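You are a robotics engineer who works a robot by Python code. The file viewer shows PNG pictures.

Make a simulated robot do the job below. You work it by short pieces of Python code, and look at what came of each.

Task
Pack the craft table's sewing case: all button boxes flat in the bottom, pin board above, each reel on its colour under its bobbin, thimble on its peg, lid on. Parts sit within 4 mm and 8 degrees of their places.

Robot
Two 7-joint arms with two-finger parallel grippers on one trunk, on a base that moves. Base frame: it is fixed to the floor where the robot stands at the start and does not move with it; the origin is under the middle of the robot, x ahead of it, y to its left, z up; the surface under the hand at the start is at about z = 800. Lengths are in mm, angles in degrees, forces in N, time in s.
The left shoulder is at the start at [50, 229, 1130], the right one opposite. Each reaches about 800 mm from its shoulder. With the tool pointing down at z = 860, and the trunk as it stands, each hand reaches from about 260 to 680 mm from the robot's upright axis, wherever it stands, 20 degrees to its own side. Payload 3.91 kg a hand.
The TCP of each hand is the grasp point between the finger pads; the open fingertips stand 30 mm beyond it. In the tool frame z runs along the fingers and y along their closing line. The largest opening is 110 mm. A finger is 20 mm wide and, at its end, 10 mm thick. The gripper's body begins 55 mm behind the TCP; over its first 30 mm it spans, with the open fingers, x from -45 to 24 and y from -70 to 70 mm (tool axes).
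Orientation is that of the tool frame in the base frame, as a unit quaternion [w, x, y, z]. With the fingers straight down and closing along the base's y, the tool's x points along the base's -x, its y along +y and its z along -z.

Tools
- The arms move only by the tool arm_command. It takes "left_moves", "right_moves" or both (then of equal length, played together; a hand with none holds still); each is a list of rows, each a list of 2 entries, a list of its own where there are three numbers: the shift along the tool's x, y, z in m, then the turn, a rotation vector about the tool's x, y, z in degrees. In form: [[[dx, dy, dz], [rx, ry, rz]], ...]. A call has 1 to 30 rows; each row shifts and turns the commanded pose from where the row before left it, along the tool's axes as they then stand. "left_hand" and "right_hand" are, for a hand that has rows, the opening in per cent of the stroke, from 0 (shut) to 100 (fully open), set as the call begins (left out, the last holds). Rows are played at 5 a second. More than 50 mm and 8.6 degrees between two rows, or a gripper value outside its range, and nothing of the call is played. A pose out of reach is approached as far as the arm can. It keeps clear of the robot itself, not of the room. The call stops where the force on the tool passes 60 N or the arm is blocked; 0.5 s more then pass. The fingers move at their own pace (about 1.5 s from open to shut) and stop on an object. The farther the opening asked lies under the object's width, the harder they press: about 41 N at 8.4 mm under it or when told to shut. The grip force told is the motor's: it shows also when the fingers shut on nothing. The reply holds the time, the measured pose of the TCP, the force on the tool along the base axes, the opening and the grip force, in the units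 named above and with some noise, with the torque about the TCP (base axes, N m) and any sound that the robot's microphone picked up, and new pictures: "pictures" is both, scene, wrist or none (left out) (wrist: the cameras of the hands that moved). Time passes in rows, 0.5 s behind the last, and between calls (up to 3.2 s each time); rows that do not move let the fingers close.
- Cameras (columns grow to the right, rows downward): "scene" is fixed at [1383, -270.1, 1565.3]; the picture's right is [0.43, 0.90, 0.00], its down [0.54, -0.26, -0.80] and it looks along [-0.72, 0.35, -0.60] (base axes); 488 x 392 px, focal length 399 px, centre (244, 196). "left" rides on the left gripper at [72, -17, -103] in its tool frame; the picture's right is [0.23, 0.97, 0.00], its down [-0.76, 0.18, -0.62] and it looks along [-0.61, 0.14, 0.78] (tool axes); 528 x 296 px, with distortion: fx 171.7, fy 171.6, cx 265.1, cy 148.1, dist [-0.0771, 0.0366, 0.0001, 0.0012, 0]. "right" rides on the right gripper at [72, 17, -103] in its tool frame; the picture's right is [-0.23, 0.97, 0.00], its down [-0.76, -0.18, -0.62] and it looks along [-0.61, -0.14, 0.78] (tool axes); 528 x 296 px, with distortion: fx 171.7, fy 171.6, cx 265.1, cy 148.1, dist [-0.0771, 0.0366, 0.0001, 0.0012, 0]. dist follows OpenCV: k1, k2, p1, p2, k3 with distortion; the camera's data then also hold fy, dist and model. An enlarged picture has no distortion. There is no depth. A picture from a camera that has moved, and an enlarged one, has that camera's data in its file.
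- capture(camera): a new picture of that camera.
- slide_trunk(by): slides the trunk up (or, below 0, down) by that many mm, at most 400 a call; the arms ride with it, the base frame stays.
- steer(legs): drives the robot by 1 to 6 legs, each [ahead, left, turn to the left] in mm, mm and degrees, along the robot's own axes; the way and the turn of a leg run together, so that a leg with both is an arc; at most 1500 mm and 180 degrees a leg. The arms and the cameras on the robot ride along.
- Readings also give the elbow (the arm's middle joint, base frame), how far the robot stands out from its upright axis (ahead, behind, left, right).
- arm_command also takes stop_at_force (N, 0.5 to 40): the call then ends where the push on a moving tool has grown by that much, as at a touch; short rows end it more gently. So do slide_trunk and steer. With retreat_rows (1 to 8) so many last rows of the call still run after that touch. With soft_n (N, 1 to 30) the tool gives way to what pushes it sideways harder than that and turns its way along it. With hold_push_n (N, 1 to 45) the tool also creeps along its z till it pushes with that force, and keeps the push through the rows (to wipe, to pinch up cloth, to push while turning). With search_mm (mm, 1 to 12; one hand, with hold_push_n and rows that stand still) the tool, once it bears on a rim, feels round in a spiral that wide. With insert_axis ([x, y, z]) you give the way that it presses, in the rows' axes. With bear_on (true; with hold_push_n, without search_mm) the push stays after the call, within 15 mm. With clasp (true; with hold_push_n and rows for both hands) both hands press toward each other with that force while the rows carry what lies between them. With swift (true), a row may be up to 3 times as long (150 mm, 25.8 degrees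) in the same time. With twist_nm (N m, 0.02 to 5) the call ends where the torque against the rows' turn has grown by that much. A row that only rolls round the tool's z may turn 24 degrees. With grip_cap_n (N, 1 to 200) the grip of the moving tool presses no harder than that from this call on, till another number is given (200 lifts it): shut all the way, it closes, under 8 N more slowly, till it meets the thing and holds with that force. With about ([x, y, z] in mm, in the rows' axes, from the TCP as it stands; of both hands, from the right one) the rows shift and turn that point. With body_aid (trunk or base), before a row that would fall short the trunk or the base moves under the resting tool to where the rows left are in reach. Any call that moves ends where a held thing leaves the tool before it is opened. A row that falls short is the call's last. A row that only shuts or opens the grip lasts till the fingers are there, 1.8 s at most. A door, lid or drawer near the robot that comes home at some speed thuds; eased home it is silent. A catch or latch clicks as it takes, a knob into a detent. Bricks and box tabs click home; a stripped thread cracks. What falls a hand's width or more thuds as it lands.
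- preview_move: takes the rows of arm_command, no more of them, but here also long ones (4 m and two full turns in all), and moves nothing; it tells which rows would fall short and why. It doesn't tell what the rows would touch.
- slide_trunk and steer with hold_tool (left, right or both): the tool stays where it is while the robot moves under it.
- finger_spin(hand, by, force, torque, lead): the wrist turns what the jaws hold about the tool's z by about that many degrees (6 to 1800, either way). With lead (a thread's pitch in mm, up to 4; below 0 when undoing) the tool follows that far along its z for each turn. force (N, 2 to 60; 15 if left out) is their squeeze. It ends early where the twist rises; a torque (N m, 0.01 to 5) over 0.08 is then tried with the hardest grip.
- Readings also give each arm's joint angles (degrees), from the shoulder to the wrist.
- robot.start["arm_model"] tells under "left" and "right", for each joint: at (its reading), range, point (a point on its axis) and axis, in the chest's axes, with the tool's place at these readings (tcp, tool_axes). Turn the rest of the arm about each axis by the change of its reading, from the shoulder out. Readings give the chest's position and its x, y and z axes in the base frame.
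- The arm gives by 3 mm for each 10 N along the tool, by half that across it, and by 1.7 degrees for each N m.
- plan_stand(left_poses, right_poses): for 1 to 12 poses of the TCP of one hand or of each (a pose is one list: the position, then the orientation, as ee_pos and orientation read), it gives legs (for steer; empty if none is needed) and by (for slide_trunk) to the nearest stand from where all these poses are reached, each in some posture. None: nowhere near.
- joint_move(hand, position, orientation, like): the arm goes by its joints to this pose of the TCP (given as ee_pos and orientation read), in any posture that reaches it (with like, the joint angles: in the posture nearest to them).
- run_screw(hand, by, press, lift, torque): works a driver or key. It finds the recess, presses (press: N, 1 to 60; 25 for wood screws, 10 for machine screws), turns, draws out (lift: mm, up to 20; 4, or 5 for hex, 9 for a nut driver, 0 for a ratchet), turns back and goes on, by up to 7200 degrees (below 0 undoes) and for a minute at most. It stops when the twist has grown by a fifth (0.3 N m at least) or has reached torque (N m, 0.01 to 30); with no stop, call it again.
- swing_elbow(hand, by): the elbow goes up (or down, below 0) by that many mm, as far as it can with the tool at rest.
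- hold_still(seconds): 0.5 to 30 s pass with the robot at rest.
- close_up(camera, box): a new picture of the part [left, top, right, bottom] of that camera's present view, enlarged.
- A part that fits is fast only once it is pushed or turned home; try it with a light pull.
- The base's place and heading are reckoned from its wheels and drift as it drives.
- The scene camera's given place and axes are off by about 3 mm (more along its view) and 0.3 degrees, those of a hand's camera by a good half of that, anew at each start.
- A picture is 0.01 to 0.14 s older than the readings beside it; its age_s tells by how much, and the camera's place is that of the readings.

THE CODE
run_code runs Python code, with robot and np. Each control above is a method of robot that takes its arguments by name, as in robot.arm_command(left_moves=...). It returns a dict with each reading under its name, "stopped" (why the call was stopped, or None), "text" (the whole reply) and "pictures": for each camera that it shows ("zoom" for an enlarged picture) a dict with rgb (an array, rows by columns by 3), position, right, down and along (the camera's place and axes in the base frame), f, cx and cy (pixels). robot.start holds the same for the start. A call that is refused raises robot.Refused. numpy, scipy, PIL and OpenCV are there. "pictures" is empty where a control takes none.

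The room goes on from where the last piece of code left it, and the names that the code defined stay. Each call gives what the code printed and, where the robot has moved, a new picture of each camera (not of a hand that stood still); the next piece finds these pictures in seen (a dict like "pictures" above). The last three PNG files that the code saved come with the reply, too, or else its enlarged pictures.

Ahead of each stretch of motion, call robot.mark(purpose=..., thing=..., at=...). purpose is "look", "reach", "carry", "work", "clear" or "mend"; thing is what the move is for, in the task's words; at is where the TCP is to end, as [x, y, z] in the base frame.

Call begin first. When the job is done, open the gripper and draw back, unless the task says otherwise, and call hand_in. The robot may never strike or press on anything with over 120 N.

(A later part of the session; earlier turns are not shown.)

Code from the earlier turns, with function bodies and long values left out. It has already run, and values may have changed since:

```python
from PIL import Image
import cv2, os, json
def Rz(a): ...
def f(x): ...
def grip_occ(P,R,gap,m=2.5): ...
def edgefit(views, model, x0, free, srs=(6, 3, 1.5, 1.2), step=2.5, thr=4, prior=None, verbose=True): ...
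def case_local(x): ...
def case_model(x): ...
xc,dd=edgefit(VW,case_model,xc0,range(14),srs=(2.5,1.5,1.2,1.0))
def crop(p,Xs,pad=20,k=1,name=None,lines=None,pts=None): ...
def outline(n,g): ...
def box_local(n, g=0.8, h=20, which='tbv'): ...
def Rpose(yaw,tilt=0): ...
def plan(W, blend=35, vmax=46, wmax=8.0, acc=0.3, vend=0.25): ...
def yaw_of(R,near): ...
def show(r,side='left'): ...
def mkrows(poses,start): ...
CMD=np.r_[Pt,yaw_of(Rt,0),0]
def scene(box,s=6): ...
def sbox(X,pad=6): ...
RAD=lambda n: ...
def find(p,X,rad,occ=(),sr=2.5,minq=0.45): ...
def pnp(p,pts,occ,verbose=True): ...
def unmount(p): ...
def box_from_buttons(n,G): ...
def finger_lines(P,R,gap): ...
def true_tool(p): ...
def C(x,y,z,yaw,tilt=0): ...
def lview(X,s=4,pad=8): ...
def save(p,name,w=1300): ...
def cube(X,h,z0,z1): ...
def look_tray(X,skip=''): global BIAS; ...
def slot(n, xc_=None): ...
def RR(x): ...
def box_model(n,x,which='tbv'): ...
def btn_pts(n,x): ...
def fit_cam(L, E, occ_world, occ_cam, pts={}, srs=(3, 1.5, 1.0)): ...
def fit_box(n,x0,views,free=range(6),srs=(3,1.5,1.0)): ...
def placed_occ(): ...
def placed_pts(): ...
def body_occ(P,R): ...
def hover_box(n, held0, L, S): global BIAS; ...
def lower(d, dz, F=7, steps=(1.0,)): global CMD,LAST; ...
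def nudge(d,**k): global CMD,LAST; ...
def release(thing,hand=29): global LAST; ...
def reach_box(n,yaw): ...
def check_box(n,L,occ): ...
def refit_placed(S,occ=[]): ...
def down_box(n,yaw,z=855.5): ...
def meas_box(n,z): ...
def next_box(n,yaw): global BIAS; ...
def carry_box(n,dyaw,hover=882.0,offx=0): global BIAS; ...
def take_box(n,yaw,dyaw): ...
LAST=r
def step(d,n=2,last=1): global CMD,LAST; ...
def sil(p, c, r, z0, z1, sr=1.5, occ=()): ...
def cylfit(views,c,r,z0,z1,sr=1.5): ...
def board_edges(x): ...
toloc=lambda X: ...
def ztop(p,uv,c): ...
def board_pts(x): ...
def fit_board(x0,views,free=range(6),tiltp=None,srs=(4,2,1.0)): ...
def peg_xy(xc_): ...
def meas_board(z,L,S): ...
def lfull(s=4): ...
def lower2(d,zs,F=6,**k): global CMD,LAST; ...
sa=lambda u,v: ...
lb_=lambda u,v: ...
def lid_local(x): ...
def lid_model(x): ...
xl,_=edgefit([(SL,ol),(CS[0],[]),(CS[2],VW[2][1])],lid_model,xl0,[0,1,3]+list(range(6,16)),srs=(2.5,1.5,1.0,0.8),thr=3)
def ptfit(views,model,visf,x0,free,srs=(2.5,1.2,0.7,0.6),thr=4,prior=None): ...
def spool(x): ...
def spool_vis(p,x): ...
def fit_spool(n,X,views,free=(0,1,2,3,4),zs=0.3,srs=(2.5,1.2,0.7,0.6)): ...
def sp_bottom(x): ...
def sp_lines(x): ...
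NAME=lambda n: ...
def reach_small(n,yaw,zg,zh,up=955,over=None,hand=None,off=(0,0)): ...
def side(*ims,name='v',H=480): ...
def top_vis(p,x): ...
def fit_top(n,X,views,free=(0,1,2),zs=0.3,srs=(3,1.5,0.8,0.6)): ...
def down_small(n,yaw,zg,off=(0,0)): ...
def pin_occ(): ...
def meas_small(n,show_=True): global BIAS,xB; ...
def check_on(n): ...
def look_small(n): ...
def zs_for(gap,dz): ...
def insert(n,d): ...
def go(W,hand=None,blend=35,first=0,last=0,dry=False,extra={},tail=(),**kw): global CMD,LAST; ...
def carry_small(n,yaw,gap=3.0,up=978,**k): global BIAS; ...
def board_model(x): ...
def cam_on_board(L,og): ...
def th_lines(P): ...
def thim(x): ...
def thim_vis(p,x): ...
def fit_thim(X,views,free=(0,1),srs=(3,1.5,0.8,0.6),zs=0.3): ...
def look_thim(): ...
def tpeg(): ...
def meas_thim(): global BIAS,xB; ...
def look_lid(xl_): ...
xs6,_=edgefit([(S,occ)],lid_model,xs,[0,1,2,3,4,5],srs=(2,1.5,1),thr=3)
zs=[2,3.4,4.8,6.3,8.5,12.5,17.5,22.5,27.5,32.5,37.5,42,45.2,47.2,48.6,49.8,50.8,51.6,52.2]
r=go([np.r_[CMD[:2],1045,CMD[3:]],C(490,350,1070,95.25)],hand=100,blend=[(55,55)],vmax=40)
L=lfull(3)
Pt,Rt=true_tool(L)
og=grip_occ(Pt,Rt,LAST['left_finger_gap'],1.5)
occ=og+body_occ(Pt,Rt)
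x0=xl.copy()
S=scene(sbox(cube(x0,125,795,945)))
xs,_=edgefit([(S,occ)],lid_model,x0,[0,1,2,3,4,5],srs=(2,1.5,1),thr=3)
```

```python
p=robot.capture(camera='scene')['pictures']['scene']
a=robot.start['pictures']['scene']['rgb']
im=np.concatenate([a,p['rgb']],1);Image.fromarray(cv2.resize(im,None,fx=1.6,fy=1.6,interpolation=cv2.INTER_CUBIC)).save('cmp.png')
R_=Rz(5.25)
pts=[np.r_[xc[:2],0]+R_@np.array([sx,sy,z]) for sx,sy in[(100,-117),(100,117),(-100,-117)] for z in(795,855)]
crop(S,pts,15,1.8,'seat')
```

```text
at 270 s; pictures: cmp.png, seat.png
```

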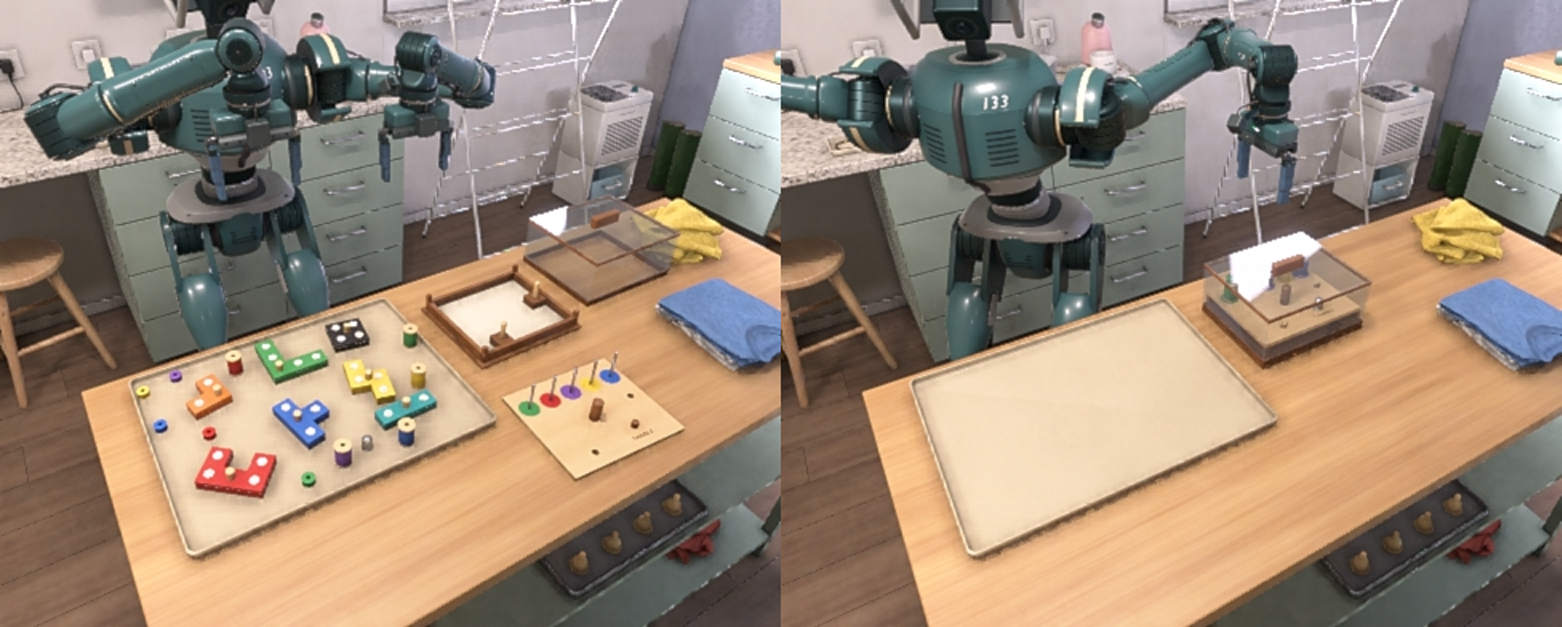

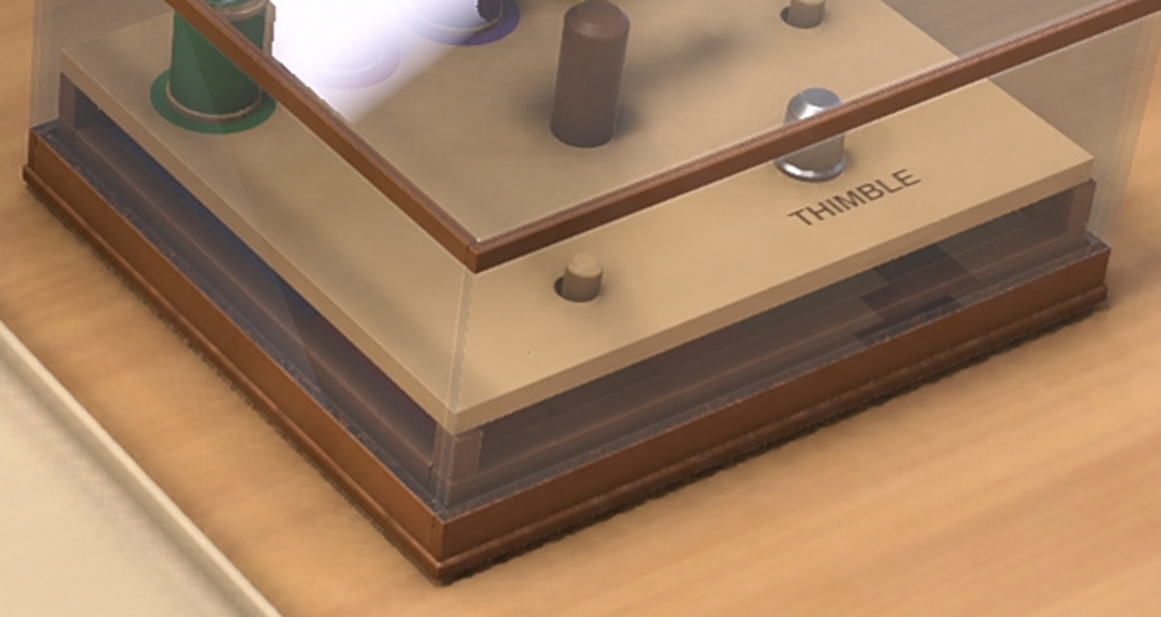

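Request:
hand_in()

```text
Handed in.
```

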